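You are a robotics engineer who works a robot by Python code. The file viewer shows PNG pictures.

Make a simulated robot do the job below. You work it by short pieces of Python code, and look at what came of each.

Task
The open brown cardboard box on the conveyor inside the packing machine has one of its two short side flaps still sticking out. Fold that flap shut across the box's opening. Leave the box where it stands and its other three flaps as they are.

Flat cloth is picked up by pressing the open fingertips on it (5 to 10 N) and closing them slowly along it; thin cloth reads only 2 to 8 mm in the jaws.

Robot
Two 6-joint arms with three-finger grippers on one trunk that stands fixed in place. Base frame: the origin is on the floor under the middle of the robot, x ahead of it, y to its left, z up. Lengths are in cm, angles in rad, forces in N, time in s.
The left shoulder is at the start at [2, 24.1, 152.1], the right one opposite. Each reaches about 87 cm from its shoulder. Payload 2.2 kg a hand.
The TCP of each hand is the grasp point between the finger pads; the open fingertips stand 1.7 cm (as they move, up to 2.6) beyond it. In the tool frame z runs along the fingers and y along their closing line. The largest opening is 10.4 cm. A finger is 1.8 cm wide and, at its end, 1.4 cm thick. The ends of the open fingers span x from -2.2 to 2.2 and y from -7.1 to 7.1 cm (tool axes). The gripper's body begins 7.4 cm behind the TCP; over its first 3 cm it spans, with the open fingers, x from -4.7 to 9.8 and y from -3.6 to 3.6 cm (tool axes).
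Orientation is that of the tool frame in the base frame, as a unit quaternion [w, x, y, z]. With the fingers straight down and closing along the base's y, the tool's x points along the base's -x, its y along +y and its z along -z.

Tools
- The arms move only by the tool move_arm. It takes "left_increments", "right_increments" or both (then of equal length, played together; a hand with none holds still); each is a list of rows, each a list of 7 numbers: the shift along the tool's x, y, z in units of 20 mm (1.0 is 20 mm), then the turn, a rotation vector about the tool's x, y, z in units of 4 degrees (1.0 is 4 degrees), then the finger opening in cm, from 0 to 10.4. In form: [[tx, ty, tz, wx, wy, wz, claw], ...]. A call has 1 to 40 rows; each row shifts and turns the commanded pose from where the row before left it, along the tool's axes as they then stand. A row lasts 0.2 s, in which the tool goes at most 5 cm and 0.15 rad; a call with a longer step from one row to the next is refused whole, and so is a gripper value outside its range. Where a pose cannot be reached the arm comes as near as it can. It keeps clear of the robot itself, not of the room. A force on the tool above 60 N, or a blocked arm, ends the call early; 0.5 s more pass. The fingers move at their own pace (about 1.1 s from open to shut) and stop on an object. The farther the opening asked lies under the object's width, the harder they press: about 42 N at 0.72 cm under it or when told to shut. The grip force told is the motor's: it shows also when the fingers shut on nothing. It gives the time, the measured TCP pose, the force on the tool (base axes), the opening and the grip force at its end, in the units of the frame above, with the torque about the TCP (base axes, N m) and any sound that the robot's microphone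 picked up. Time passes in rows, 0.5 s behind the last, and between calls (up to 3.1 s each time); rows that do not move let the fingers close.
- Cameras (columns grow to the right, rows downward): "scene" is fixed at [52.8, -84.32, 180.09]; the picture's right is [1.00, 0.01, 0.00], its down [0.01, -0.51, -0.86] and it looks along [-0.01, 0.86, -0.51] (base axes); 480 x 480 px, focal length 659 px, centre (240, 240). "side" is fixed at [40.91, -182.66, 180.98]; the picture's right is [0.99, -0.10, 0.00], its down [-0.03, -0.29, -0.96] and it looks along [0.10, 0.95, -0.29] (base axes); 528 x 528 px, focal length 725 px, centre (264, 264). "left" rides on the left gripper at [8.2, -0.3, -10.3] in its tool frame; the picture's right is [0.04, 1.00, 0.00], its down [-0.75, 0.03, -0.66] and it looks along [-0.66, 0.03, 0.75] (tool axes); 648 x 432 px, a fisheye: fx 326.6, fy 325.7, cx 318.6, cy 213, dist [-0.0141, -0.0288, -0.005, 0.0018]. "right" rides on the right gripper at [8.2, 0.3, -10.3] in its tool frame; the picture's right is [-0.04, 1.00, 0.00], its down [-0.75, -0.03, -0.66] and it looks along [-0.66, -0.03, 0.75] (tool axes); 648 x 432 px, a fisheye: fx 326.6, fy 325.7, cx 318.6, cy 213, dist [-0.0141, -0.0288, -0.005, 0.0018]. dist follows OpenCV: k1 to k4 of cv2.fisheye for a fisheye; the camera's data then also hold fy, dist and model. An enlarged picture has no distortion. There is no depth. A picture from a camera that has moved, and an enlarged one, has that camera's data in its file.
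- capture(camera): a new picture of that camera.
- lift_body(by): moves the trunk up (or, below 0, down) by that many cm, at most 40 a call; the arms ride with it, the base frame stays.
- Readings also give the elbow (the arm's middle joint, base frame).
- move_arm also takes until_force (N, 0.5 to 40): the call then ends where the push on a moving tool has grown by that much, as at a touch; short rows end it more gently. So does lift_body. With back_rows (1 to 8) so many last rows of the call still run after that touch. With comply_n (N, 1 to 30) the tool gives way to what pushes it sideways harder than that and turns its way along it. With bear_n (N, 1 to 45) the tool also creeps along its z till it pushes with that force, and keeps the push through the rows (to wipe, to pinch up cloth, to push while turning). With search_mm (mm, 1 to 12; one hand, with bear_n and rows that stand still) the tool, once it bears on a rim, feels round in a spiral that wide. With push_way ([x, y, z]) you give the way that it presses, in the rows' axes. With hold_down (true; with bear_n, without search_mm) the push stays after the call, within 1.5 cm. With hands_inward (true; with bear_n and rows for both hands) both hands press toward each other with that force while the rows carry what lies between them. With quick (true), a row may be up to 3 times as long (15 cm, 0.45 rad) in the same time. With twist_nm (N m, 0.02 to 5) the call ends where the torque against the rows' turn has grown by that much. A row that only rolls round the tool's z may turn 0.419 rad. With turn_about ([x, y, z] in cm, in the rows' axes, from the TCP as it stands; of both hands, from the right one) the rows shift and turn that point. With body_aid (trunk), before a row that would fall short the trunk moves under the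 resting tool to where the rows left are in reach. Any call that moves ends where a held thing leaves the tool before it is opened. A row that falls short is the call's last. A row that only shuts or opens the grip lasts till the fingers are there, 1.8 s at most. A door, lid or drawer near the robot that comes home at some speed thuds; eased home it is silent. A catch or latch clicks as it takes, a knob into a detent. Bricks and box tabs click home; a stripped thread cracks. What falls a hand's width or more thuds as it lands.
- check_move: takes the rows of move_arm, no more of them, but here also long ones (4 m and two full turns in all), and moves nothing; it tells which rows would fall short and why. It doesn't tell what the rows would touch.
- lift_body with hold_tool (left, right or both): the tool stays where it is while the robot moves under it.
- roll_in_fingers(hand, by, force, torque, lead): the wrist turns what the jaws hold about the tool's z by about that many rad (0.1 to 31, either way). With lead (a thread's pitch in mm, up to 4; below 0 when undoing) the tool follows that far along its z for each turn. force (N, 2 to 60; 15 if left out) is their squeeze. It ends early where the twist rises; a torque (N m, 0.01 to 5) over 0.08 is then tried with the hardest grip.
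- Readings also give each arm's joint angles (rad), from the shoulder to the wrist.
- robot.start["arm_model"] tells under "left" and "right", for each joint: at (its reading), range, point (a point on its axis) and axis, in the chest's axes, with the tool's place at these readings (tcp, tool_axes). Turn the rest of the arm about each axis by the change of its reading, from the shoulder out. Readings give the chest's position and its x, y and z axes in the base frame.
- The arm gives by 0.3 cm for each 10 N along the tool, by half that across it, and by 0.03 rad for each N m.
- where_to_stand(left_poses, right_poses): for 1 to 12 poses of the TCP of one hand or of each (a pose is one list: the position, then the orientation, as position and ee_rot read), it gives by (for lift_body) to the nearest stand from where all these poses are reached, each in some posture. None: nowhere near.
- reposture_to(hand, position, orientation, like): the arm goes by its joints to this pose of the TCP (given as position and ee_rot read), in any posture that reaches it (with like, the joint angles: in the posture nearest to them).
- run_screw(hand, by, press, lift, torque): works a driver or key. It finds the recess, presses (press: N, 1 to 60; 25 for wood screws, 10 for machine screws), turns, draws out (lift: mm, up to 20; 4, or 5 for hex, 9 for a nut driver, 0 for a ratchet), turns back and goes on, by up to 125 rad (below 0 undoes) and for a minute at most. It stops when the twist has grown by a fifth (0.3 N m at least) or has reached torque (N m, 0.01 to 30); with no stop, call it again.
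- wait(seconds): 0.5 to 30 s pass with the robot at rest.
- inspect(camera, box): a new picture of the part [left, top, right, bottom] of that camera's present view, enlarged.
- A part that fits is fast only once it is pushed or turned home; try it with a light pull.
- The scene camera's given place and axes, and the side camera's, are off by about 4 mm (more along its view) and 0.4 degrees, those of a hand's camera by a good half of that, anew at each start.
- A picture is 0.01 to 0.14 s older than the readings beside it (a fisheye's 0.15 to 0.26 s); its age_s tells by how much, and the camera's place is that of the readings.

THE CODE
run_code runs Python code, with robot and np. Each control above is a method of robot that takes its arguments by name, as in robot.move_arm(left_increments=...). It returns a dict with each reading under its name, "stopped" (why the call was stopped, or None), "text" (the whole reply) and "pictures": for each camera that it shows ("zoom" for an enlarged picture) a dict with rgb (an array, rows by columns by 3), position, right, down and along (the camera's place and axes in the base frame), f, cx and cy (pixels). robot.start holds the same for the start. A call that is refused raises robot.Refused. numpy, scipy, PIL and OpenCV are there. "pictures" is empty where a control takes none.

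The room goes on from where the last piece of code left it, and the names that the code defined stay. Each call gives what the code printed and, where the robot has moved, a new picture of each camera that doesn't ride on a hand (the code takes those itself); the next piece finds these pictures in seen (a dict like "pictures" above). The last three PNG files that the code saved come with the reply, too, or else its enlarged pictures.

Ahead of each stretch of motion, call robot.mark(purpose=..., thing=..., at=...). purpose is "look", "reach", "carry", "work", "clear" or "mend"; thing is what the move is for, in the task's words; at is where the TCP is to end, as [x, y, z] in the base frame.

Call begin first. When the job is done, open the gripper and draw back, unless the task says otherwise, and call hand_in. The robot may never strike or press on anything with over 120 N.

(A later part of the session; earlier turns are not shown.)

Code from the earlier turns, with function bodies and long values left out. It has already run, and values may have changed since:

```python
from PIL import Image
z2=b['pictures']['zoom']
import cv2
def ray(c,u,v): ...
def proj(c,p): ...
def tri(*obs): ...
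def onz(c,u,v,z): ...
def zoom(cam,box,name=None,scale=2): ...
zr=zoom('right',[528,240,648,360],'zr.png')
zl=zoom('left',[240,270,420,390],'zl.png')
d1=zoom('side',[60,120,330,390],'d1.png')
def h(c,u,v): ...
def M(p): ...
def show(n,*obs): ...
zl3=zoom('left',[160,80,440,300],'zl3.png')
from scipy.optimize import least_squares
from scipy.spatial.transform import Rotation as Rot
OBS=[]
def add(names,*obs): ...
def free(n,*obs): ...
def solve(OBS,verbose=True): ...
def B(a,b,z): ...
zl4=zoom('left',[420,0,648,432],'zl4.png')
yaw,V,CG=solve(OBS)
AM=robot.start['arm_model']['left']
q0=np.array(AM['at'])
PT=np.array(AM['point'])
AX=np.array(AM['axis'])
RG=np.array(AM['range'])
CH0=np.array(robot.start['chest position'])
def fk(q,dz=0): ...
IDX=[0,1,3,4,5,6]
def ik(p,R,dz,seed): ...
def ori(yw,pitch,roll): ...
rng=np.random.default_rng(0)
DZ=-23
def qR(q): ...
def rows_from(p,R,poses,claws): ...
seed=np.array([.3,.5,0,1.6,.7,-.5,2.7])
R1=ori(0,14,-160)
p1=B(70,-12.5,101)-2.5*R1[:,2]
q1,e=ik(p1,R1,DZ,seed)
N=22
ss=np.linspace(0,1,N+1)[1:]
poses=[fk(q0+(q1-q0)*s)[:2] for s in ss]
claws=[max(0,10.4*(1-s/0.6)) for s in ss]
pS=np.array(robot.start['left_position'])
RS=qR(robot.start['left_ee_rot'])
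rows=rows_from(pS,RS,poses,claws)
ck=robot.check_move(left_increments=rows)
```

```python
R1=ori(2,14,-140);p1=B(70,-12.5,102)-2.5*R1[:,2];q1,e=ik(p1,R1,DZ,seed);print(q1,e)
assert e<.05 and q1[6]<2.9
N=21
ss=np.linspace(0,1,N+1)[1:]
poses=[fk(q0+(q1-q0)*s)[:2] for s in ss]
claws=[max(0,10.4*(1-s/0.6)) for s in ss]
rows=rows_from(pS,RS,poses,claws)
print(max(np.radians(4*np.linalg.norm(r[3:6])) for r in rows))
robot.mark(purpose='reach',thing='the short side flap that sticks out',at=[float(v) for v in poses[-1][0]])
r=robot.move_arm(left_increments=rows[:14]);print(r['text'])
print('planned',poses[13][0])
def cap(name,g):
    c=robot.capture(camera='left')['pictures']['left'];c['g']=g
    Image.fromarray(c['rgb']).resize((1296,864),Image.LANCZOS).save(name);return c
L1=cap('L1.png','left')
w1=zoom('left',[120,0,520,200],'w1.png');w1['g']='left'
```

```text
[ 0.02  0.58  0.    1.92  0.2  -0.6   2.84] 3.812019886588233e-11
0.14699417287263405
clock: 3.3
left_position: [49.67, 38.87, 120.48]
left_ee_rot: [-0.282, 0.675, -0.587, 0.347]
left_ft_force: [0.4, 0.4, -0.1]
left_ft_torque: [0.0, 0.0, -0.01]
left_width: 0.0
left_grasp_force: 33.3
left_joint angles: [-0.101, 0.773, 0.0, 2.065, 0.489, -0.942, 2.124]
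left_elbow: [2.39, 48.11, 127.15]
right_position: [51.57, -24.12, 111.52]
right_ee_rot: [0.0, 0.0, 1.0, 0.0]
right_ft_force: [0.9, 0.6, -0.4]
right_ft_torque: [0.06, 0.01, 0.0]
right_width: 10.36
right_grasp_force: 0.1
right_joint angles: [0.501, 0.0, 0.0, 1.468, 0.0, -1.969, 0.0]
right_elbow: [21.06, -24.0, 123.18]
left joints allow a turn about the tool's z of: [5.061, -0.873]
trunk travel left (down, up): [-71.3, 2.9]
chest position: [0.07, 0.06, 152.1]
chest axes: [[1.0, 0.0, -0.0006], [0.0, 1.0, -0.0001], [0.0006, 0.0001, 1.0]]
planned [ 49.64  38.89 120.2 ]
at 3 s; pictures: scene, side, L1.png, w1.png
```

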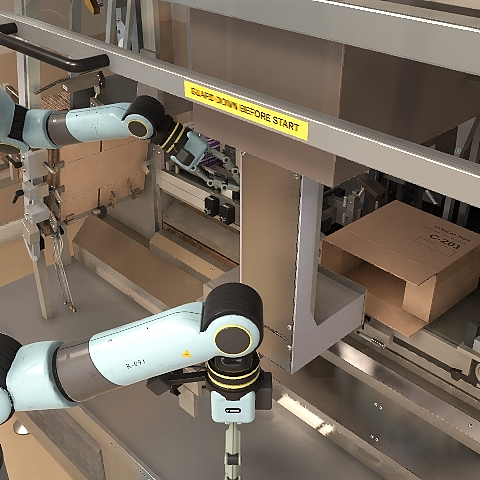

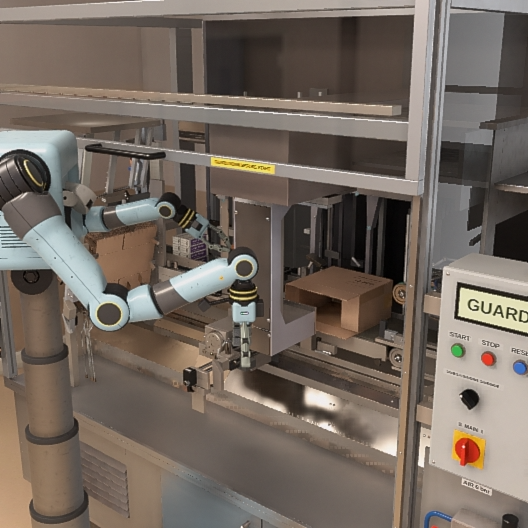

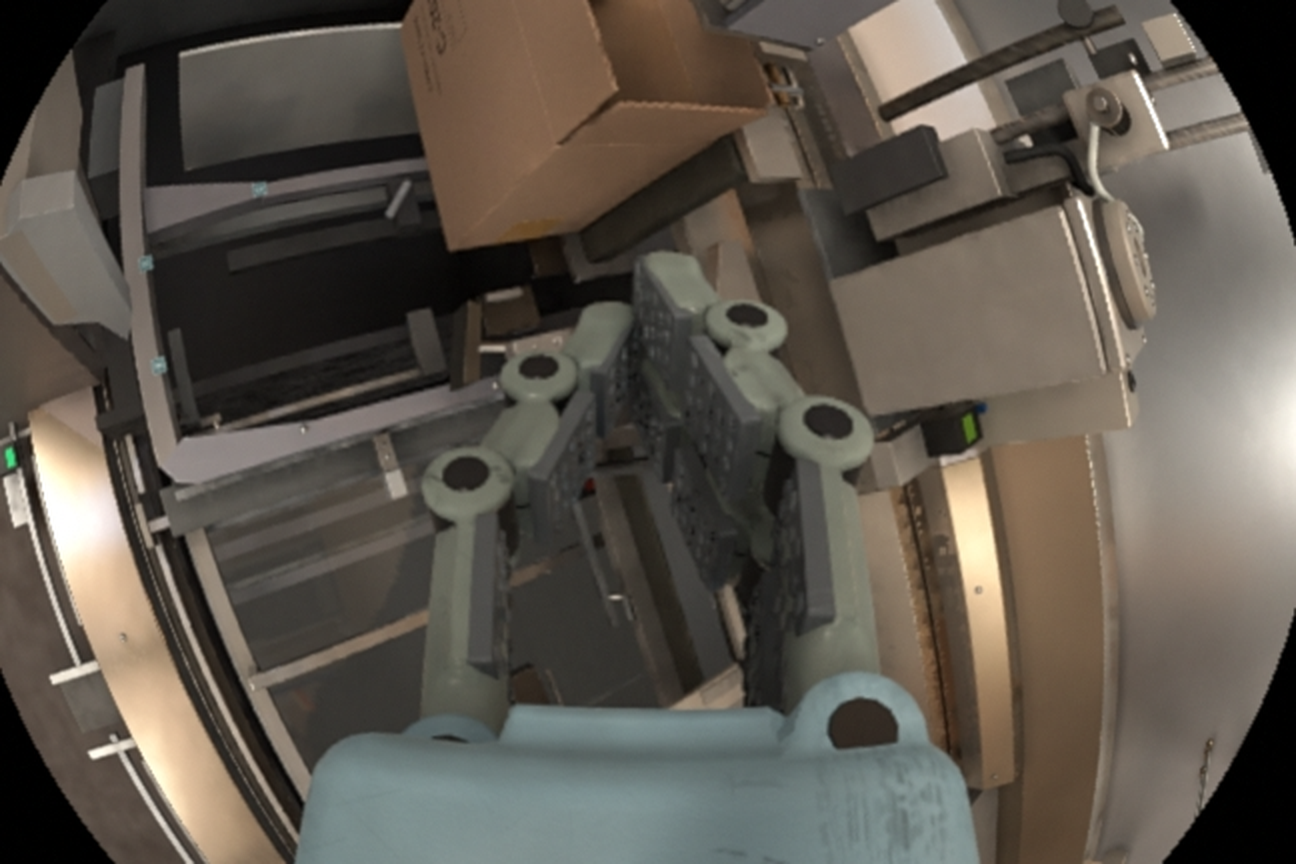

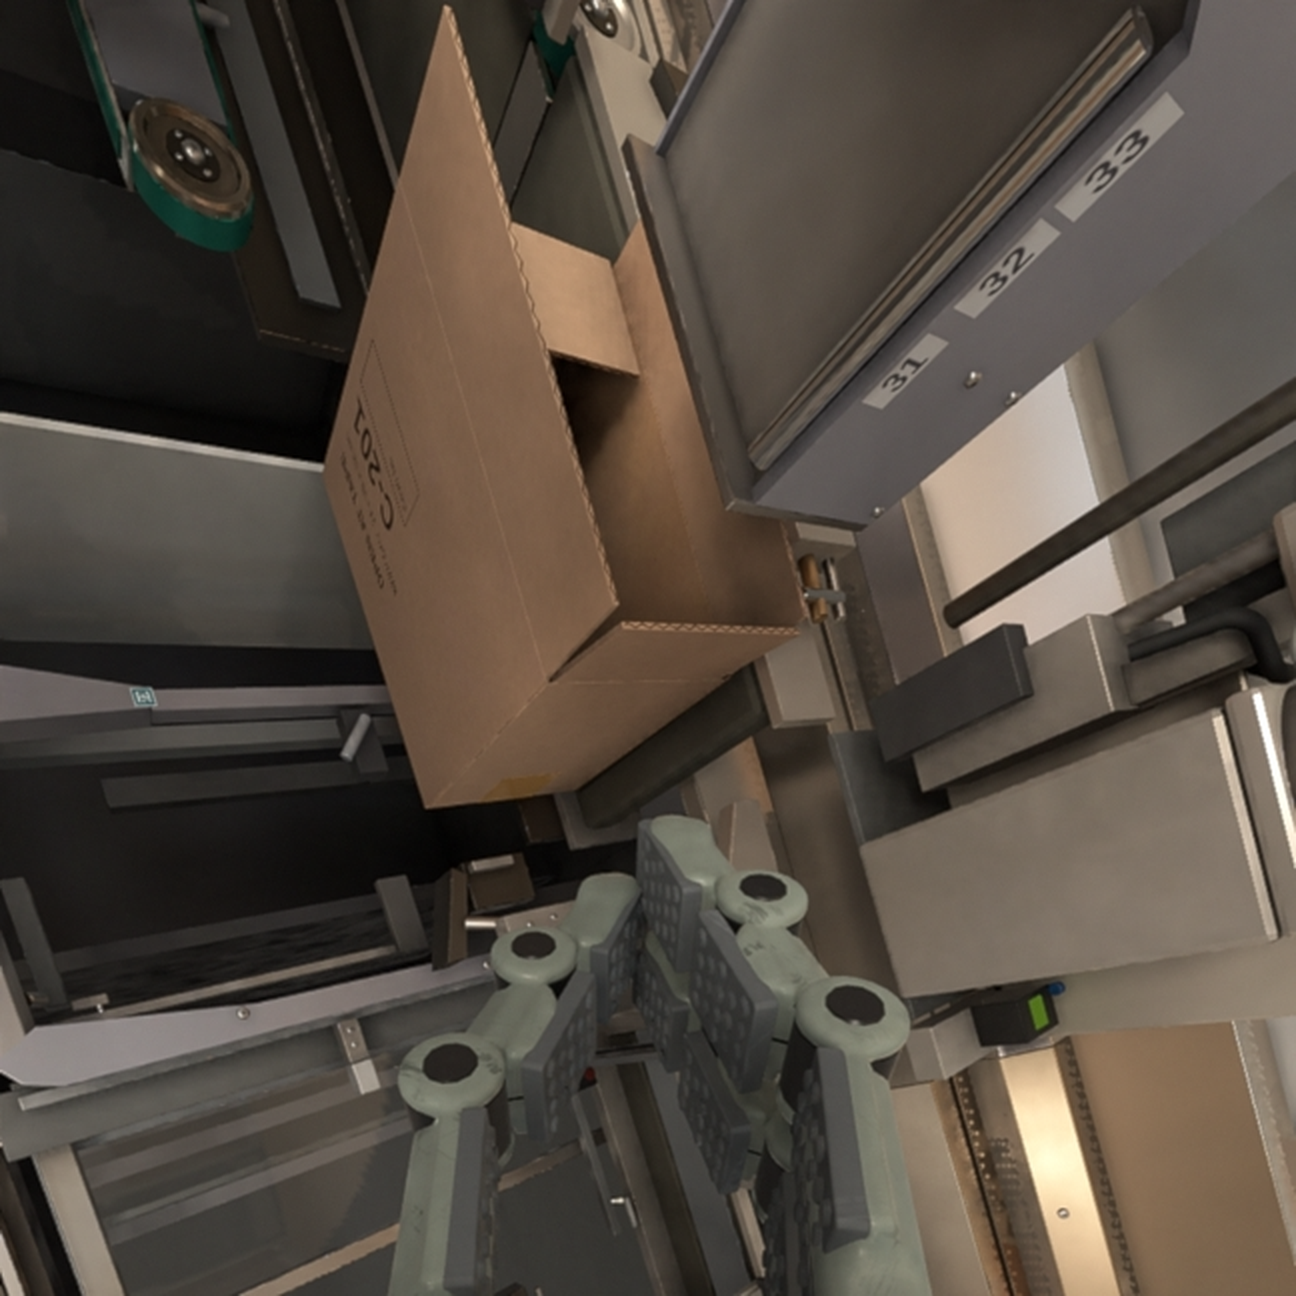

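```python
r1=r
w2=zoom('left',[260,0,400,110],'w2.png');w2['g']='left'
g1=zoom('scene',[150,105,250,205],'g1.png');g1['g']='scene'
g2=zoom('side',[160,190,240,270],'g2.png');g2['g']='side'
```

```text
at 3 s; pictures: w2.png, g1.png, g2.png
```

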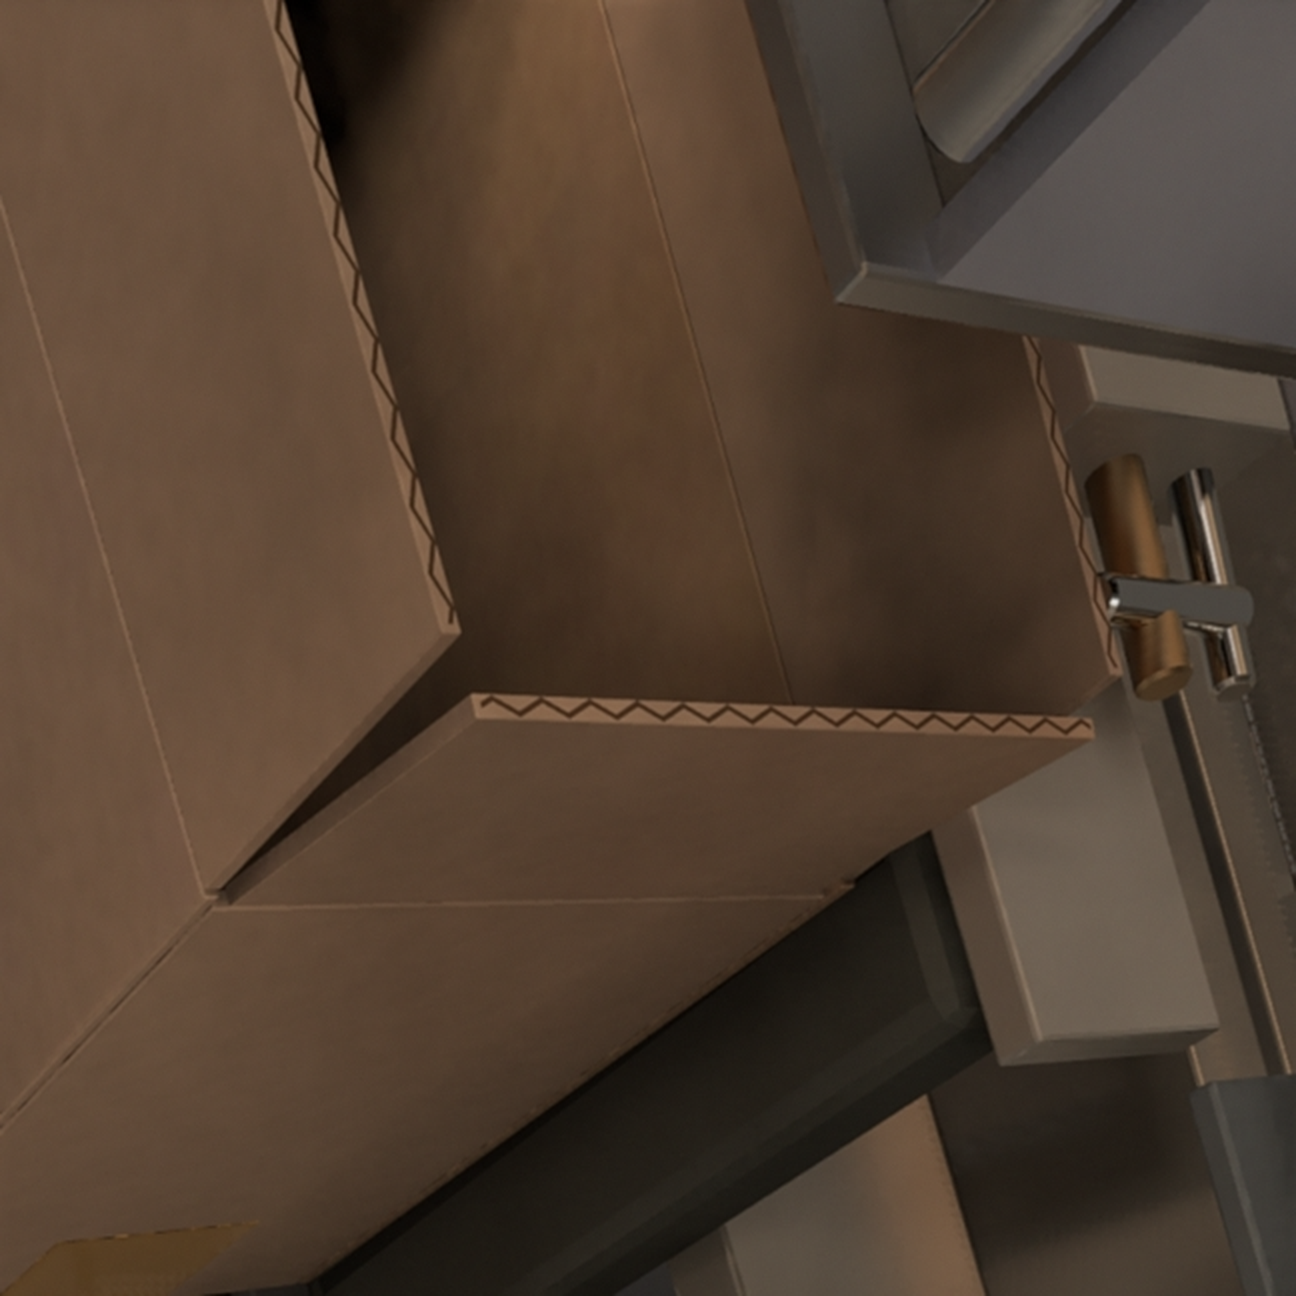

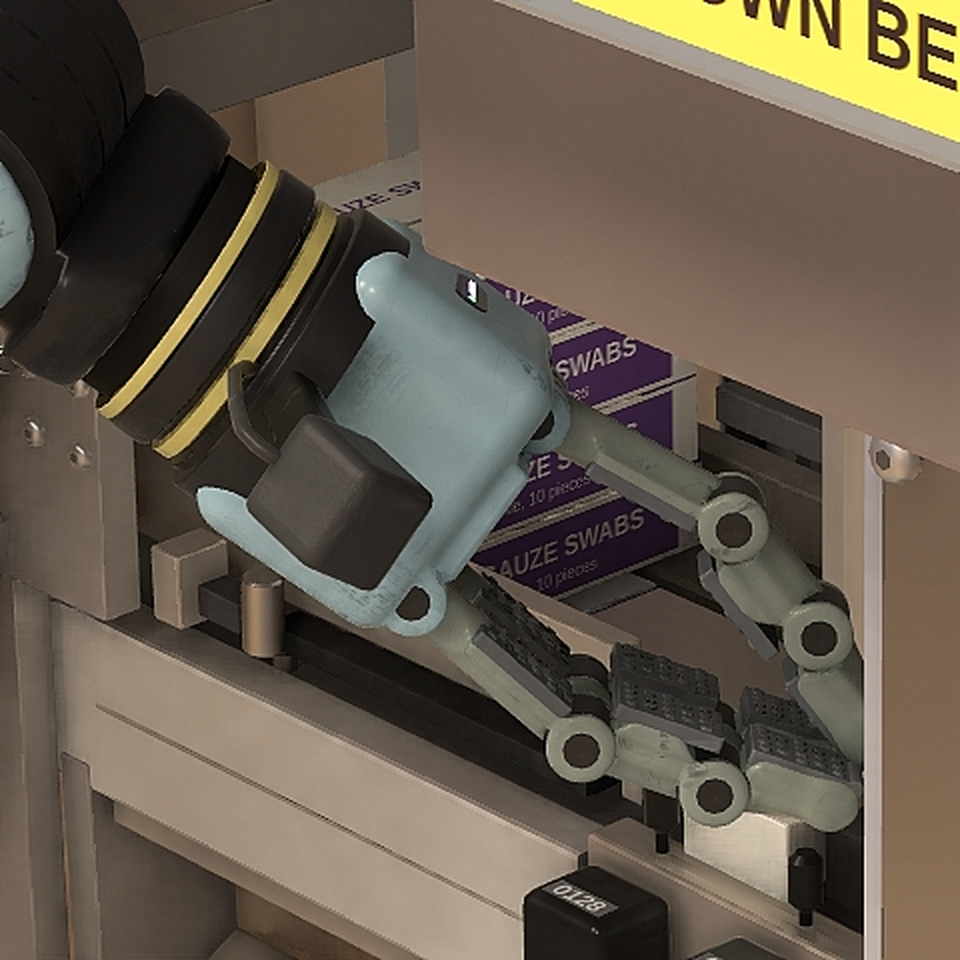

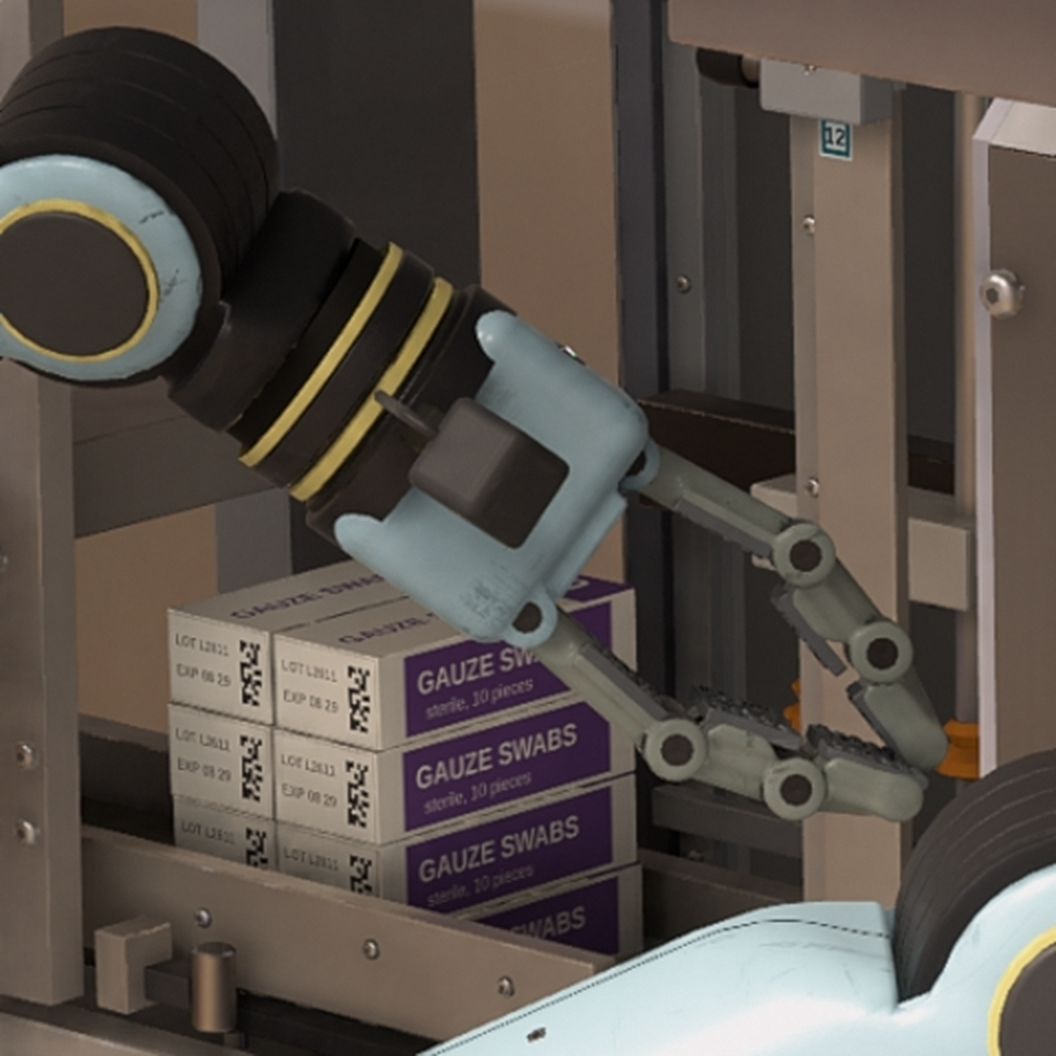

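```python
def CR(c): return np.c_[c['right'],c['down'],c['along']]
def solve(OBS,verbose=True,only=None):
    names={}
    for ns,obs in OBS:
        p=M(tri(*obs)[0]) if len(obs)>1 else np.array([80,-20,95.])
        for n,v in zip(ns,p): names.setdefault(n,V.get(n,v))
    keys=list(names);groups=sorted({o[0]['g'] for _,obs in OBS for o in obs})
    rays=[[(o[0]['g'],CR(o[0]))+ray(*o) for o in obs] for _,obs in OBS]
    def res(x):
        a=x[0];n_=np.array([np.cos(a),np.sin(a),0]);b_=np.array([-np.sin(a),np.cos(a),0])
        val=dict(zip(keys,x[1:1+len(keys)]));cp=x[1+len(keys):].reshape(-1,6);r=[]
        G={g:(cp[i,:3],Rot.from_rotvec(cp[i,3:]).as_matrix()) for i,g in enumerate(groups)}
        for (ns,obs),rr in zip(OBS,rays):
            p=val[ns[0]]*n_+val[ns[1]]*b_+np.array([0,0,val[ns[2]]])
            for g,C,o,d in rr:
                t,R=G[g];q=p-o-C@t;d=C@R@C.T@d
                r+=list(np.cross(d,q)/(0.1 if g=='left' else 0.2))
        for i,g in enumerate(groups):
            s=1 if g in('scene','side') else .6
            r+=list(cp[i,:3]/(0.4*s))+list(cp[i,3:]/np.radians(.35*s))
        return np.array(r)
    x0=np.r_[yaw,[names[k] for k in keys],np.zeros(6*len(groups))]
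    s=least_squares(res,x0,loss='soft_l1',f_scale=2)
    sd=np.sqrt(np.diag(np.linalg.pinv(s.jac.T@s.jac)))
    print('cost',s.cost,'yaw',np.degrees(s.x[0]),np.degrees(sd[0]))
    for i,k in enumerate(keys):
        if only is None or k.startswith(only): print(f'{k}={s.x[1+i]:.2f}±{sd[1+i]:.1f}',end='; ')
    print()
    r=res(s.x);i=0
    for ns,obs in OBS:
        e=[round(float(np.linalg.norm(r[i+3*j:i+3*j+3])),1) for j in range(len(obs))];i+=3*len(obs)
        if max(e)>2: print(ns,e)
    return s.x[0],dict(zip(keys,s.x[1:])),{g:s.x[1+len(keys)+6*i:][:6] for i,g in enumerate(groups)}
OBS=[o for o in OBS if not o[0][0].startswith('gauzeNear')]
add(('a_tip','b_far','z_toptip'),h(w2,444,634))
add(('a_tip','b_far','z_bottip'),h(w2,1118,676))
add(('a_h','b_far','z_top'),h(w2,205,893))
add(('a_back','b_far','z_top'),h(w1,426,808))
add(('a_back','b_near','z_top'),h(w1,323,470))
add(('a_tip','b_near','z_toptip'),h(w1,446,6))
add(('a_shut','b_shut','z_bot2'),h(w1,638,374))
add(('f_a','f_b','f_z1'),h(w2,475,717))
add(('f_a','f_b','f_z0'),h(w2,1093,738),h(zl,532,485))
add(('fh_a','fh_b','f_z1'),h(w2,232,905))
add(('fh_a','fh_b','f_z0'),h(w2,823,897),h(zl,659,567))
add(('p_a','col_bf','p_z'),h(w2,836,300))
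add(('p_a','col_bn','p_z'),h(w1,623,148))
free('greyFarR',h(zl3,962,1050),h(w1,862,846))
yaw,V,CG=solve(OBS,only=('a_','b_','z_','f','p_','col','grey'))
ang=yaw
nv=np.array([np.cos(ang),np.sin(ang),0]);bv=np.array([-np.sin(ang),np.cos(ang),0])
def fix(c):
    C=CR(c);g=CG[c['g']];C2=C@Rot.from_rotvec(g[3:]).as_matrix();d=dict(c)
    d['position']=c['position']+C@g[:3];d['right'],d['down'],d['along']=C2.T;return d
print(CG)
pT=np.array(r1['left_position']);RT=qR(r1['left_ee_rot'])
def ontool(c,u,v,x):
    o,d=ray(fix(c),u,v);o=RT.T@(o-pT);d=RT.T@d;return o+d*(x-o[0])/d[0]
for n,u,v,x in [('thumb j1',804,555,1),('thumb j2',881,654,1),('thumb tip',942,760,.5),('thumb tip out',947,735,.5),('fing j1',675,750,2.2),('fing j2',795,791,2.2),('fing tip',922,790,2),('fing tip out',912,818,2)]:
    print(n,ontool(*h(g2,u,v),x))
for n,u,v,x in [('thumb j1',450,1062,1),('thumb j2',533,944,1),('thumb tip',632,876,.8),('thumb tip out',585,880,.8),('fing j1',855,1003,2.2),('fing j2',762,886,2.2),('fing tip',642,820,2.1),('fing tip out',706,822,2.1)]:
    print(n,ontool(*h(w1,u,v),x))
```

```text
cost 28.149304620606046 yaw 43.5676326694129 0.18473929372299877
a_tip=75.91±0.2; b_near=-45.08±0.3; z_toptip=107.22±0.2; z_bottip=94.62±0.2; a_h=82.59±0.2; z_bot=94.44±0.2; z_top=107.17±0.2; a_shut=82.53±0.2; b_shut=-38.85±0.3; z_bot2=94.90±0.2; b_far=-21.13±0.3; a_back=102.04±0.3; col_a=50.56±0.3; col_bn=-36.70±0.2; col_z0=95.06±0.3; col_bf=-22.80±0.3; p_a=71.72±0.2; p_z=104.00±0.2; col_z0b=95.15±0.2; greyscrew_a=59.57±0.2; greyscrew_b=-0.91±0.2; greyscrew_z=91.92±0.3; f_a=76.26±0.3; f_b=-20.34±0.3; f_z1=106.90±0.3; f_z0=95.09±0.3; fh_a=82.30±0.3; fh_b=-20.81±0.3; greyFarR_a=77.78±0.3; greyFarR_b=-8.86±0.3; greyFarR_z=92.48±0.4; 
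{'left': array([-0.12,  0.01,  0.06, -0.  , -0.  ,  0.01]), 'right': array([ 0.01,  0.24, -0.12, -0.  ,  0.  ,  0.  ]), 'scene': array([ 0.09,  0.28,  0.57, -0.01,  0.  , -0.  ]), 'side': array([-0.12,  0.09, -0.23,  0.  , -0.  , -0.  ])}
thumb j1 [ 1.   -2.9  -2.91]
thumb j2 [ 1.   -2.02 -0.02]
thumb tip [ 0.5  -0.77  2.76]
thumb tip out [ 0.5  -1.33  2.51]
fing j1 [ 2.2   2.61 -2.92]
fing j2 [2.2  1.78 0.  ]
fing tip [2.   0.04 2.52]
fing tip out [2.   0.73 2.71]
thumb j1 [ 1.   -2.81 -3.17]
thumb j2 [ 1.   -1.96 -0.29]
thumb tip [ 0.8  -0.26  2.42]
thumb tip out [ 0.8  -1.2   2.21]
fing j1 [ 2.2   2.7  -3.09]
fing j2 [ 2.2   1.85 -0.17]
fing tip [ 2.1  -0.1   2.28]
fing tip out [2.1  1.12 2.28]
at 3 s; pictures: none, as the robot has not moved
```

```python
def hand_pts():
    out=[];th=np.linspace(0,2*np.pi,24,endpoint=False)
    chain=np.array([[.65,1.92,.6],[1.9,-.1,.75],[2.8,-3,.8],[2.6,-7.7,.8]])
    for sg,xw in ((1,2.2),(-1,1.0)):
        for i in range(3):
            for s in np.linspace(0,1,8):
                y,z,rr=chain[i]*(1-s)+chain[i+1]*s
                for x in np.linspace(-xw,xw,5): out+=[[x,sg*y+rr*np.cos(t),z+rr*np.sin(t)] for t in th]
    nf=len(out)
    for x in np.linspace(-2.9,2.9,7):
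        for y in np.linspace(-3.6,3.6,9):
            for z in np.linspace(-13,-7.6,12): out.append([x,y,z])
    for y in np.linspace(-2.5,2.5,6):
        for z in np.linspace(-13,-8.5,8): out.append([-4.7,y,z])
    for z in np.linspace(-25,-13,20):
        rr=3.7 if z>-17 else 5
        out+=[[rr*np.cos(t),rr*np.sin(t),z] for t in th]
    for x in np.linspace(6.9,11,5):
        for y in (-1.7,0,1.7):
            for z in np.linspace(-13,-9.2,5): out.append([x,y,z])
    return np.array(out),nf
HP,NF=hand_pts()
def boxd(Pm,lo,hi):
    d=np.maximum(np.maximum(np.array(lo)-Pm,Pm-np.array(hi)),0);return np.linalg.norm(d,axis=1).min()
def clear(p,R):
    W=HP@R.T+p;Pm=np.c_[W@nv,W@bv,W[:,2]]
    return np.array([boxd(Pm,(V['col_a'],V['col_bn'],95),(V['p_a'],V['col_bf'],V['p_z'])),
      boxd(Pm,(V['a_tip'],V['b_near'],V['z_top']-.35),(V['a_back'],V['b_far'],V['z_top'])),
      boxd(Pm,(V['a_tip'],V['b_near'],90),(V['a_back'],V['b_far'],V['z_bot2'])),
      boxd(Pm,(V['a_h']-.2,V['b_far']-.3,90),(V['a_back'],V['b_far']+.1,V['z_top']))])
HG=np.array([82.5,-21.15]);PITCH=13;ZT=99.7
def fold_pose(phi,psi,rT,gap=0,pitch=None,zt=None):
    f=np.radians(phi);d=B(-np.cos(f),-np.sin(f),0);n=B(-np.sin(f),np.cos(f),0)
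    R=ori(np.degrees(yaw)-psi,pitch or PITCH,180);T=np.array([0,0,1.92])
    rel=(HP[:NF]-T)@R.T
    m=(rel@d+rT<6.3)&(rel@d+rT>0)
    k=np.argmin(np.where(m,rel@n,99));off=-(rel@n)[k]+.17+gap
    return B(*HG,zt or ZT)+d*rT+n*off-R@T,R,rel[k]@d+rT
for phi,psis in [(-5,(55,65)),(15,(60,66)),(30,(60,66,72)),(45,(60,66,72)),(60,(58,64,70)),(75,(52,58,62)),(90,(46,50,54)),(100,(42,46,50)),(110,(38,42,46))]:
    for psi in psis:
        p,R,rc=fold_pose(phi,psi,5.2);q,e=ik(p,R,DZ,seed)
        print(phi,psi,p,'rc %.1f'%rc,'clr',clear(p,R),'q',q[IDX],round(e,2),'elb',M(fk(q,DZ)[2][3]))
```

```text
-5 55 [ 67.48  39.88 100.13] rc 5.4 clr [4.26 4.91 2.91 4.16] q [ 0.37  0.47  1.37  1.06 -0.51  2.52] 0.0 elb [ 38.87  17.9  101.68]
-5 65 [ 67.6   40.16 100.13] rc 5.5 clr [4.6  5.   2.95 4.07] q [ 0.43  0.52  1.24  1.45 -0.65  2.14] 0.0 elb [ 40.85  17.92 103.3 ]
15 60 [ 68.65  38.36 100.13] rc 5.7 clr [2.73 4.6  2.52 3.99] q [ 0.42  0.45  1.29  1.22 -0.57  2.33] 0.0 elb [ 39.65  16.29 102.23]
15 66 [ 68.77  38.51 100.13] rc 5.8 clr [2.98 4.61 2.52 3.86] q [ 0.47  0.48  1.2   1.42 -0.66  2.12] 0.0 elb [ 40.92  16.12 103.3 ]
30 60 [ 69.89  37.43 100.13] rc 5.8 clr [1.75 4.4  2.52 3.57] q [ 0.46  0.42  1.25  1.19 -0.57  2.31] 0.0 elb [ 39.82  14.66 102.41]
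30 66 [ 70.03  37.59 100.13] rc 6.0 clr [2.15 4.35 2.52 3.27] q [ 0.51  0.44  1.16  1.39 -0.67  2.11] 0.0 elb [ 41.13  14.5  103.54]
30 72 [ 70.17  37.75 100.13] rc 4.6 clr [2.52 4.32 2.52 2.97] q [ 0.57  0.46  1.04  1.53 -0.78  1.94] 0.0 elb [ 42.52  13.88 104.91]
45 60 [ 71.29  36.89 100.13] rc 4.6 clr [1.24 4.21 2.52 2.86] q [ 0.51  0.39  1.19  1.19 -0.57  2.28] 0.0 elb [ 40.25  13.04 102.9 ]
45 66 [ 71.3   37.08 100.13] rc 4.7 clr [1.72 4.14 2.52 2.65] q [ 0.55  0.42  1.1   1.38 -0.67  2.08] 0.0 elb [ 41.53  13.01 104.05]
45 72 [ 71.33  37.26 100.13] rc 4.7 clr [2.23 4.08 2.52 2.44] q [ 0.62  0.44  0.98  1.52 -0.79  1.91] 0.0 elb [ 42.91  12.52 105.47]
60 58 [ 72.53  36.65 100.13] rc 4.7 clr [1.26 3.96 2.52 2.33] q [ 0.54  0.36  1.15  1.13 -0.54  2.3 ] 0.0 elb [ 40.36  11.65 103.2 ]
60 64 [ 72.55  36.83 100.13] rc 4.8 clr [1.76 3.82 2.52 2.06] q [ 0.59  0.39  1.06  1.34 -0.64  2.09] 0.0 elb [ 41.64  11.72 104.34]
60 70 [ 72.59  37.   100.13] rc 4.8 clr [2.24 3.76 2.52 1.76] q [ 0.64  0.41  0.95  1.49 -0.75  1.92] 0.0 elb [ 43.02  11.32 105.8 ]
75 52 [ 73.82  36.61 100.13] rc 4.7 clr [1.05 3.29 2.52 1.85] q [ 0.56  0.31  1.14  0.9  -0.47  2.5 ] 0.0 elb [ 39.85  10.02 103.1 ]
75 58 [ 73.83  36.78 100.13] rc 4.8 clr [1.75 3.35 2.52 1.52] q [ 0.59  0.35  1.07  1.16 -0.54  2.24] 0.0 elb [ 41.06  10.43 104.06]
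75 62 [ 73.84  36.89 100.13] rc 4.9 clr [2.18 3.43 2.52 1.28] q [ 0.62  0.37  1.01  1.3  -0.6   2.1 ] 0.0 elb [ 41.92  10.47 104.87]
90 46 [ 75.06  36.89 100.13] rc 4.9 clr [0.68 2.49 2.52 1.28] q [ 0.59  0.27  1.11  0.64 -0.4   2.72] 0.0 elb [ 39.56   8.32 103.31]
90 50 [ 75.06  37.01 100.13] rc 5.0 clr [1.3  2.52 2.52 1.02] q [ 0.6   0.3   1.08  0.86 -0.43  2.51] 0.0 elb [ 40.31   8.83 103.8 ]
90 54 [ 75.07  37.13 100.13] rc 2.6 clr [1.93 2.55 2.52 0.75] q [ 0.62  0.32  1.04  1.05 -0.48  2.33] 0.0 elb [ 41.09   9.17 104.41]
100 42 [ 75.83  37.26 100.13] rc 4.9 clr [0.52 2.1  2.52 0.85] q [ 0.61  0.24  1.08  0.44 -0.37  2.9 ] 0.0 elb [ 39.49   7.22 103.61]
100 46 [ 75.77  37.31 100.13] rc 2.6 clr [1.13 2.22 2.52 0.63] q [ 0.62  0.27  1.06  0.68 -0.39  2.67] 0.0 elb [ 40.12   7.85 103.94]
100 50 [ 75.67  37.3  100.13] rc 2.7 clr [1.65 2.26 2.52 0.5 ] q [ 0.63  0.29  1.03  0.9  -0.43  2.47] 0.0 elb [ 40.76   8.36 104.35]
110 38 [ 76.43  37.6  100.13] rc 2.7 clr [0.23 1.83 2.52 0.54] q [ 0.64  0.23  1.04  0.32 -0.34  3.  ] 0.57 elb [ 39.69   6.38 104.09]
110 42 [ 76.35  37.58 100.13] rc 2.8 clr [0.82 1.9  2.52 0.39] q [ 0.63  0.25  1.04  0.47 -0.36  2.87] 0.0 elb [ 39.92   6.88 104.1 ]
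110 46 [ 76.28  37.56 100.13] rc 2.9 clr [1.41 2.08 2.52 0.22] q [ 0.64  0.27  1.02  0.71 -0.38  2.64] 0.0 elb [ 40.51   7.48 104.41]
at 3 s; pictures: none, as the robot has not moved
```

```python
def fold_pose(phi,psi,rc,roll,pitch,zt,gap=0):
    # rc: radius at which the leading fingertip point meets the flap
    f=np.radians(phi);d=B(-np.cos(f),-np.sin(f),0);n=B(-np.sin(f),np.cos(f),0)
    R=ori(np.degrees(yaw)-psi,pitch,roll);T=np.array([0,0,1.92])
    rel=(HP[:NF]-T)@R.T;tip=HP[:NF,2]>1.4
    k=np.argmin(np.where(tip,rel@n,99));rT=rc-rel[k]@d
    off=-(rel@n)[k]+.17+gap
    m=(rel@d+rT<rc-2)&(rel@d+rT>0)
    kn=np.min(np.where(m,rel@n,99))+off-.17
    return B(*HG,zt)+d*rT+n*off-R@T,R,kn
for roll in (-90,-100,-110,-120,-135,-180):
    best=[]
    for pitch in (5,10,15,20):
        for psi in range(42,76,3):
            for zt in (98.5,99.25,100,100.75):
                p,R,kn=fold_pose(103,psi,5.2,roll,pitch,zt);c=clear(p,R)
                best.append((min(c[:3].min(),c[3]*1.3),pitch,psi,zt,c,round(kn,2)))
    best.sort(key=lambda t:-t[0]);print(roll)
    for b_ in best[:3]: print('   ',b_)
z=RT[:,2];print('now yaw,pitch',np.degrees(np.arctan2(z[1],z[0])),np.degrees(-np.arcsin(z[2])),'roll',np.degrees(Rot.from_matrix(ori(np.degrees(np.arctan2(z[1],z[0])),np.degrees(-np.arcsin(z[2])),0).T@RT).as_rotvec()))
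```

```text
-90
    (np.float64(1.2340470881595174), 5, 66, 100, array([1.65, 2.71, 1.94, 0.95]), np.float64(0.39))
    (np.float64(1.2340470881595174), 5, 66, 100.75, array([1.65, 1.96, 2.69, 0.95]), np.float64(0.39))
    (np.float64(1.2340428575399114), 10, 66, 99.25, array([1.35, 2.79, 1.65, 0.95]), np.float64(0.39))
-100
    (np.float64(1.5746692174654733), 5, 66, 100, array([1.57, 2.6 , 1.61, 1.22]), np.float64(0.51))
    (np.float64(1.5746692174654733), 5, 66, 100.75, array([1.57, 1.85, 2.36, 1.22]), np.float64(0.51))
    (np.float64(1.2924754106012446), 5, 69, 100, array([2.31, 2.62, 1.61, 0.99]), np.float64(0.44))
-110
    (np.float64(1.069346539591217), 10, 66, 100, array([1.07, 1.68, 1.87, 0.82]), np.float64(0.53))
    (np.float64(1.069346539591217), 10, 66, 100.75, array([1.34, 1.27, 2.62, 0.82]), np.float64(0.53))
    (np.float64(1.0687049447157477), 10, 66, 99.25, array([1.07, 2.16, 1.12, 0.82]), np.float64(0.53))
-120
    (np.float64(0.8351522999431021), 10, 60, 100, array([0.98, 1.29, 1.78, 0.64]), np.float64(0.22))
    (np.float64(0.8351522999431021), 10, 60, 100.75, array([1.47, 1.1 , 2.53, 0.64]), np.float64(0.22))
    (np.float64(0.8313873854498861), 5, 60, 100.75, array([1.11, 1.77, 2.07, 0.64]), np.float64(0.26))
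-135
    (np.float64(0.7795979215741602), 10, 54, 99.25, array([0.8 , 1.57, 1.14, 0.6 ]), np.float64(-0.02))
    (np.float64(0.7795979215741602), 10, 54, 100, array([1.03, 0.98, 1.89, 0.6 ]), np.float64(-0.02))
    (np.float64(0.7731889078875858), 15, 54, 98.5, array([0.93, 1.45, 0.77, 0.59]), np.float64(-0.04))
-180
    (np.float64(0.6351863999136), 5, 48, 98.5, array([1.18, 1.33, 1.35, 0.49]), np.float64(-0.08))
    (np.float64(0.6351863999136), 5, 48, 99.25, array([1.18, 1.39, 1.69, 0.49]), np.float64(-0.08))
    (np.float64(0.6351863999136), 5, 48, 100, array([1.18, 1.55, 2.07, 0.49]), np.float64(-0.08))
now yaw,pitch -1.9111138149370748 36.88313243677389 roll [ -0.     0.   -99.89]
at 3 s; pictures: none, as the robot has not moved
```

```python
ROLL=-100;PITCH=6;ZT=100.5
def fold_pose(phi,psi,rc,gap=0):
    # rc: radius of the fingertips' corner nearest the hinge
    f=np.radians(phi);d=B(-np.cos(f),-np.sin(f),0);n=B(-np.sin(f),np.cos(f),0)
    R=ori(np.degrees(yaw)-psi,PITCH,ROLL);T=np.array([-2.2,.65,2.45])
    rel=(HP[:NF]-T)@R.T
    m=(rel@d+rc<6.25)&(rel@d+rc>0)
    k=np.argmin(np.where(m,rel@n,99));off=-(rel@n)[k]+.17+gap
    p=B(*HG,0)+d*rc+n*off-R@T;p[2]=ZT+0.2
    return p,R,rel[k]@d+rc
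seed=np.array([.4,.5,0,1.3,1.3,-.6,1.0])
for DZ in (-22,-26):
  for phi,psi,rc,gap in [(-5,64,3.8,5),(-5,66,3.8,0),(10,67,3.8,0),(20,67,3.9,0),(30,67,4.1,0),(40,67,4.3,0),(50,67,4.6,0),(60,67,4.9,0),(75,67,5.1,0),(90,67,5.1,0),(100,67,5.1,0),(110,66,5.1,0)]:
    p,R,rr=fold_pose(phi,psi,rc,gap);q,e=ik(p,R,DZ,seed);pts=fk(q,DZ)[2]
    print(phi,psi,p,'rc %.1f'%rr,'clr',clear(p,R),'q',q[IDX],round(e,2),'elb',M(pts[3]),'wr',M(pts[5]))
```

```text
-5 64 [ 64.18  43.45 100.7 ] rc 6.2 clr [7.79 7.76 7.24 7.51] q [ 0.31  0.6   1.26  1.87 -0.55  0.43] 0.0 elb [ 39.79  22.37 104.08] wr [ 67.2    6.22 102.93]
-5 66 [ 67.31  39.58 100.7 ] rc 6.2 clr [3.72 4.39 4.49 3.99] q [ 0.41  0.5   1.18  1.74 -0.6   0.44] 0.0 elb [ 40.11  17.82 103.66] wr [ 67.47   1.56 102.93]
10 67 [ 68.37  38.09 100.7 ] rc 6.1 clr [2.56 3.56 3.6  3.75] q [ 0.44  0.46  1.15  1.71 -0.61  0.44] 0.0 elb [ 40.22  16.22 103.7 ] wr [ 67.54  -0.09 102.93]
20 67 [ 69.2   37.31 100.7 ] rc 5.8 clr [2.05 3.14 3.12 3.72] q [ 0.47  0.44  1.13  1.69 -0.62  0.43] 0.0 elb [ 40.32  15.12 103.8 ] wr [ 67.61  -1.23 102.93]
30 67 [ 69.97  36.72 100.7 ] rc 5.1 clr [1.76 2.79 2.85 3.81] q [ 0.49  0.42  1.1   1.67 -0.62  0.42] 0.0 elb [ 40.46  14.14 103.98] wr [ 67.76  -2.19 102.93]
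40 67 [ 70.68  36.33 100.7 ] rc 4.3 clr [1.63 2.48 2.67 3.88] q [ 0.52  0.4   1.07  1.67 -0.62  0.41] 0.0 elb [ 40.67  13.29 104.23] wr [ 68.01  -2.96 102.93]
50 67 [ 71.45  35.97 100.7 ] rc 4.6 clr [1.56 2.23 2.49 3.98] q [ 0.55  0.39  1.03  1.67 -0.62  0.39] 0.0 elb [ 40.93  12.39 104.58] wr [ 68.31  -3.75 102.93]
60 67 [ 72.32  35.76 100.7 ] rc 4.9 clr [1.66 2.11 2.32 3.9 ] q [ 0.58  0.38  0.98  1.67 -0.63  0.36] 0.0 elb [ 41.32  11.42 105.1 ] wr [ 68.8   -4.51 102.93]
75 67 [ 73.63  35.99 100.7 ] rc 5.1 clr [2.13 2.02 2.21 3.25] q [ 0.64  0.36  0.88  1.7  -0.64  0.29] 0.0 elb [ 42.2   10.07 106.25] wr [ 69.91  -5.25 102.93]
90 67 [ 74.75  36.73 100.7 ] rc 5.1 clr [1.89 2.   2.2  2.17] q [ 0.71  0.36  0.77  1.75 -0.67  0.21] 0.0 elb [ 43.27   8.96 107.69] wr [ 71.23  -5.48 102.93]
100 67 [ 75.37  37.37 100.7 ] rc 5.0 clr [1.93 2.01 2.2  1.35] q [ 0.75  0.36  0.69  1.78 -0.68  0.16] 0.0 elb [ 44.02   8.32 108.79] wr [ 72.12  -5.44 102.93]
110 66 [ 75.87  38.03 100.7 ] rc 4.8 clr [1.83 2.02 2.21 0.59] q [ 0.78  0.36  0.63  1.8  -0.68  0.12] 0.0 elb [ 44.47   7.9  109.51] wr [ 72.61  -5.45 102.93]
-5 64 [ 64.18  43.45 100.7 ] rc 6.2 clr [7.79 7.76 7.24 7.51] q [ 0.31  0.65  1.36  1.74 -0.54  0.63] 0.0 elb [ 40.54  23.51 101.03] wr [ 67.2    6.22 102.93]
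-5 66 [ 67.31  39.58 100.7 ] rc 6.2 clr [3.72 4.39 4.49 3.99] q [ 0.41  0.53  1.29  1.61 -0.6   0.64] 0.0 elb [ 40.77  18.7  100.29] wr [ 67.46   1.56 102.93]
10 67 [ 68.37  38.09 100.7 ] rc 6.1 clr [2.56 3.56 3.6  3.75] q [ 0.45  0.5   1.26  1.58 -0.62  0.63] 0.0 elb [ 40.84  17.02 100.24] wr [ 67.54  -0.09 102.93]
20 67 [ 69.2   37.31 100.7 ] rc 5.8 clr [2.05 3.14 3.12 3.72] q [ 0.47  0.47  1.23  1.56 -0.62  0.63] 0.0 elb [ 40.9   15.87 100.28] wr [ 67.61  -1.23 102.93]
30 67 [ 69.97  36.72 100.7 ] rc 5.1 clr [1.76 2.79 2.85 3.81] q [ 0.5   0.45  1.21  1.54 -0.63  0.62] 0.0 elb [ 41.    14.86 100.4 ] wr [ 67.76  -2.19 102.93]
40 67 [ 70.68  36.33 100.7 ] rc 4.3 clr [1.63 2.48 2.67 3.88] q [ 0.52  0.43  1.18  1.53 -0.63  0.61] 0.0 elb [ 41.16  13.99 100.6 ] wr [ 68.    -2.96 102.93]
50 67 [ 71.45  35.97 100.7 ] rc 4.6 clr [1.56 2.23 2.49 3.98] q [ 0.55  0.41  1.15  1.52 -0.63  0.59] 0.0 elb [ 41.37  13.08 100.89] wr [ 68.31  -3.75 102.93]
60 67 [ 72.32  35.76 100.7 ] rc 4.9 clr [1.66 2.11 2.32 3.9 ] q [ 0.58  0.4   1.1   1.53 -0.64  0.56] 0.0 elb [ 41.7   12.12 101.33] wr [ 68.8   -4.51 102.93]
75 67 [ 73.63  35.99 100.7 ] rc 5.1 clr [2.13 2.02 2.21 3.25] q [ 0.63  0.39  1.02  1.55 -0.65  0.5 ] 0.0 elb [ 42.45  10.84 102.31] wr [ 69.91  -5.25 102.93]
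90 67 [ 74.75  36.73 100.7 ] rc 5.1 clr [1.89 2.   2.2  2.17] q [ 0.69  0.38  0.92  1.6  -0.66  0.43] 0.0 elb [ 43.35   9.86 103.51] wr [ 71.23  -5.48 102.93]
100 67 [ 75.37  37.37 100.7 ] rc 5.0 clr [1.93 2.01 2.2  1.35] q [ 0.73  0.39  0.85  1.63 -0.67  0.38] 0.0 elb [ 43.96   9.34 104.38] wr [ 72.12  -5.44 102.93]
110 66 [ 75.87  38.03 100.7 ] rc 4.8 clr [1.83 2.02 2.21 0.59] q [ 0.75  0.39  0.81  1.64 -0.67  0.36] 0.0 elb [ 44.32   9.01 104.91] wr [ 72.6   -5.46 102.93]
at 3 s; pictures: none, as the robot has not moved
```

```python
DZ=-22
pPre,RPre,_=fold_pose(-5,64,3.8,4.5)
qPre,e=ik(pPre,RPre,DZ,seed)
print('cam',M(L1['position']))
for n,u,v in [('lamp',130,335),('lamp2',75,175),('bar',145,262),('barcorner',185,440),('post',304,430),('postlow',495,385)]:
    o,d=ray(*h(L1,u,v));print(n,M(d))
print('post screw',[ (M(p),e) for p,e in [tri(h(fix(w1),243,1013),h(fix(g2),809,224)),tri(h(fix(w1),243,1013),h(fix(zl4),1141,971))]])
im=cv2.resize(L1['rgb'],None,fx=2,fy=2).copy()
for dz,col in ((22,(255,0,0)),(11,(255,255,0)),(0,(0,255,0))):
    for w in (HP@RPre.T+pPre+[0,0,dz])[::7]:
        u,v=2*proj(L1,w);cv2.circle(im,(int(u),int(v)),1,col,-1)
Image.fromarray(im).save('ov.png')
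qn=np.array(r1['left_joint angles'])
for s in np.linspace(0,1,6):
    p,R,pts=fk(qn+(qPre-qn)*s);print(M(p),'cam',M(p+R@[11,0,-11]),'elb',M(pts[3]),'wr',M(pts[5]))
```

```text
cam [ 51.96  -6.61 128.  ]
lamp [ 0.96 -0.26  0.13]
lamp2 [ 0.85 -0.49  0.19]
bar [ 0.93 -0.35  0.09]
barcorner [ 0.99 -0.1   0.08]
post [ 0.99 -0.06 -0.11]
postlow [ 0.92 -0.04 -0.4 ]
post screw [(array([ 61.98,  -6.69, 129.84]), [2.89, 2.89]), (array([-42.71,   2.08, 132.8 ]), [6.16, 6.16])]
[ 62.78  -6.   120.52] cam [ 49.68  -8.11 128.63] elb [ 35.03  33.11 127.38] wr [ 50.88   6.13 133.23]
[ 64.31  -8.2  119.  ] cam [ 51.26  -7.91 127.45] elb [ 35.88  31.05 126.66] wr [ 54.92   6.03 131.63]
[ 66.26 -10.36 118.92] cam [ 53.23  -7.64 126.97] elb [ 36.8   28.89 126.14] wr [ 58.61   6.03 130.01]
[ 68.92 -12.11 119.89] cam [ 55.7   -7.52 126.7 ] elb [ 37.77  26.63 125.85] wr [ 61.91   6.04 128.36]
[ 72.35 -13.14 121.37] cam [ 58.63  -7.73 126.33] elb [ 38.77  24.31 125.79] wr [ 64.77   5.97 126.66]
[ 76.41 -13.25 122.7 ] cam [ 61.96  -8.34 125.75] elb [ 39.78  21.93 125.97] wr [ 67.15   5.72 124.93]
at 3 s; pictures: ov.png
```

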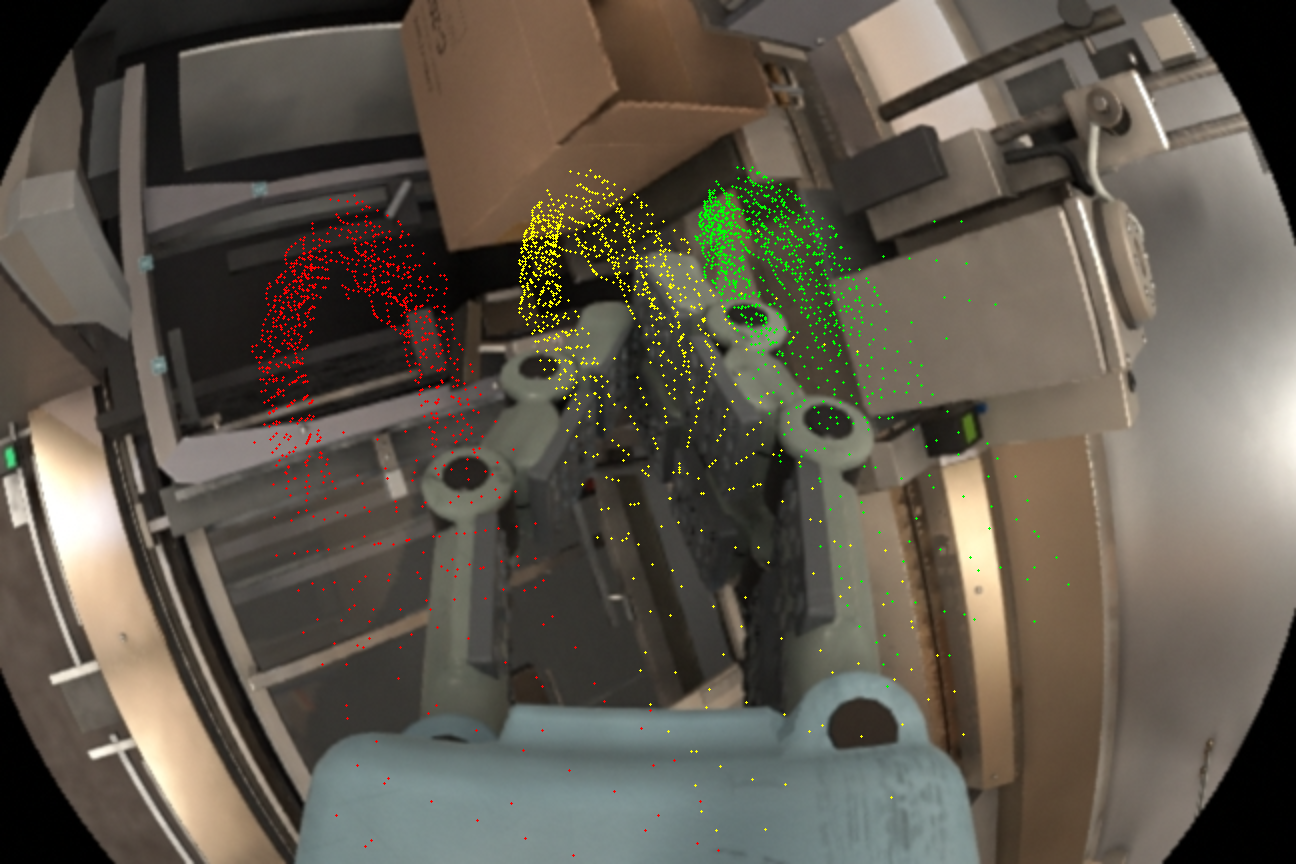

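```python
for a_,b_ in [(h(fix(w1),243,1013),h(fix(d1),996,380)),(h(fix(w1),143,696),h(fix(zr),1288,643)),(h(fix(w1),466,924),(fix(z2),157,86)),(h(fix(w1),348,757),(fix(z2),312,68))]:
    p,e=tri(a_,b_);print(M(p),e)
p,e=tri(h(fix(g2),835,138),h(fix(zl4),1163,1025));print('post12',M(p),e)
d3=zoom('side',[280,180,400,300],'d3.png');d3['g']='side'
im=cv2.resize(d3['rgb'],None,fx=2,fy=2).copy()
o,d=ray(*h(fix(w1),243,1013))
for t in range(25,70,5):
    w=o+d*t;u,v=2*proj(fix(d3),w);cv2.circle(im,(int(u),int(v)),3,(255,0,0),1);cv2.putText(im,'%.0f'%M(w)[0],(int(u),int(v)-8),0,.5,(255,255,0))
Image.fromarray(im).save('d3.png')
```

```text
[105.82 -10.   122.28] [0.05, 0.05]
[108.18 -32.39 121.58] [0.06, 0.06]
[101.77 -12.13 106.84] [0.1, 0.1]
[106.05 -26.56 110.28] [0.05, 0.05]
post12 [ 88.96  18.75 127.23] [0.13, 0.13]
at 3 s; pictures: d3.png
```

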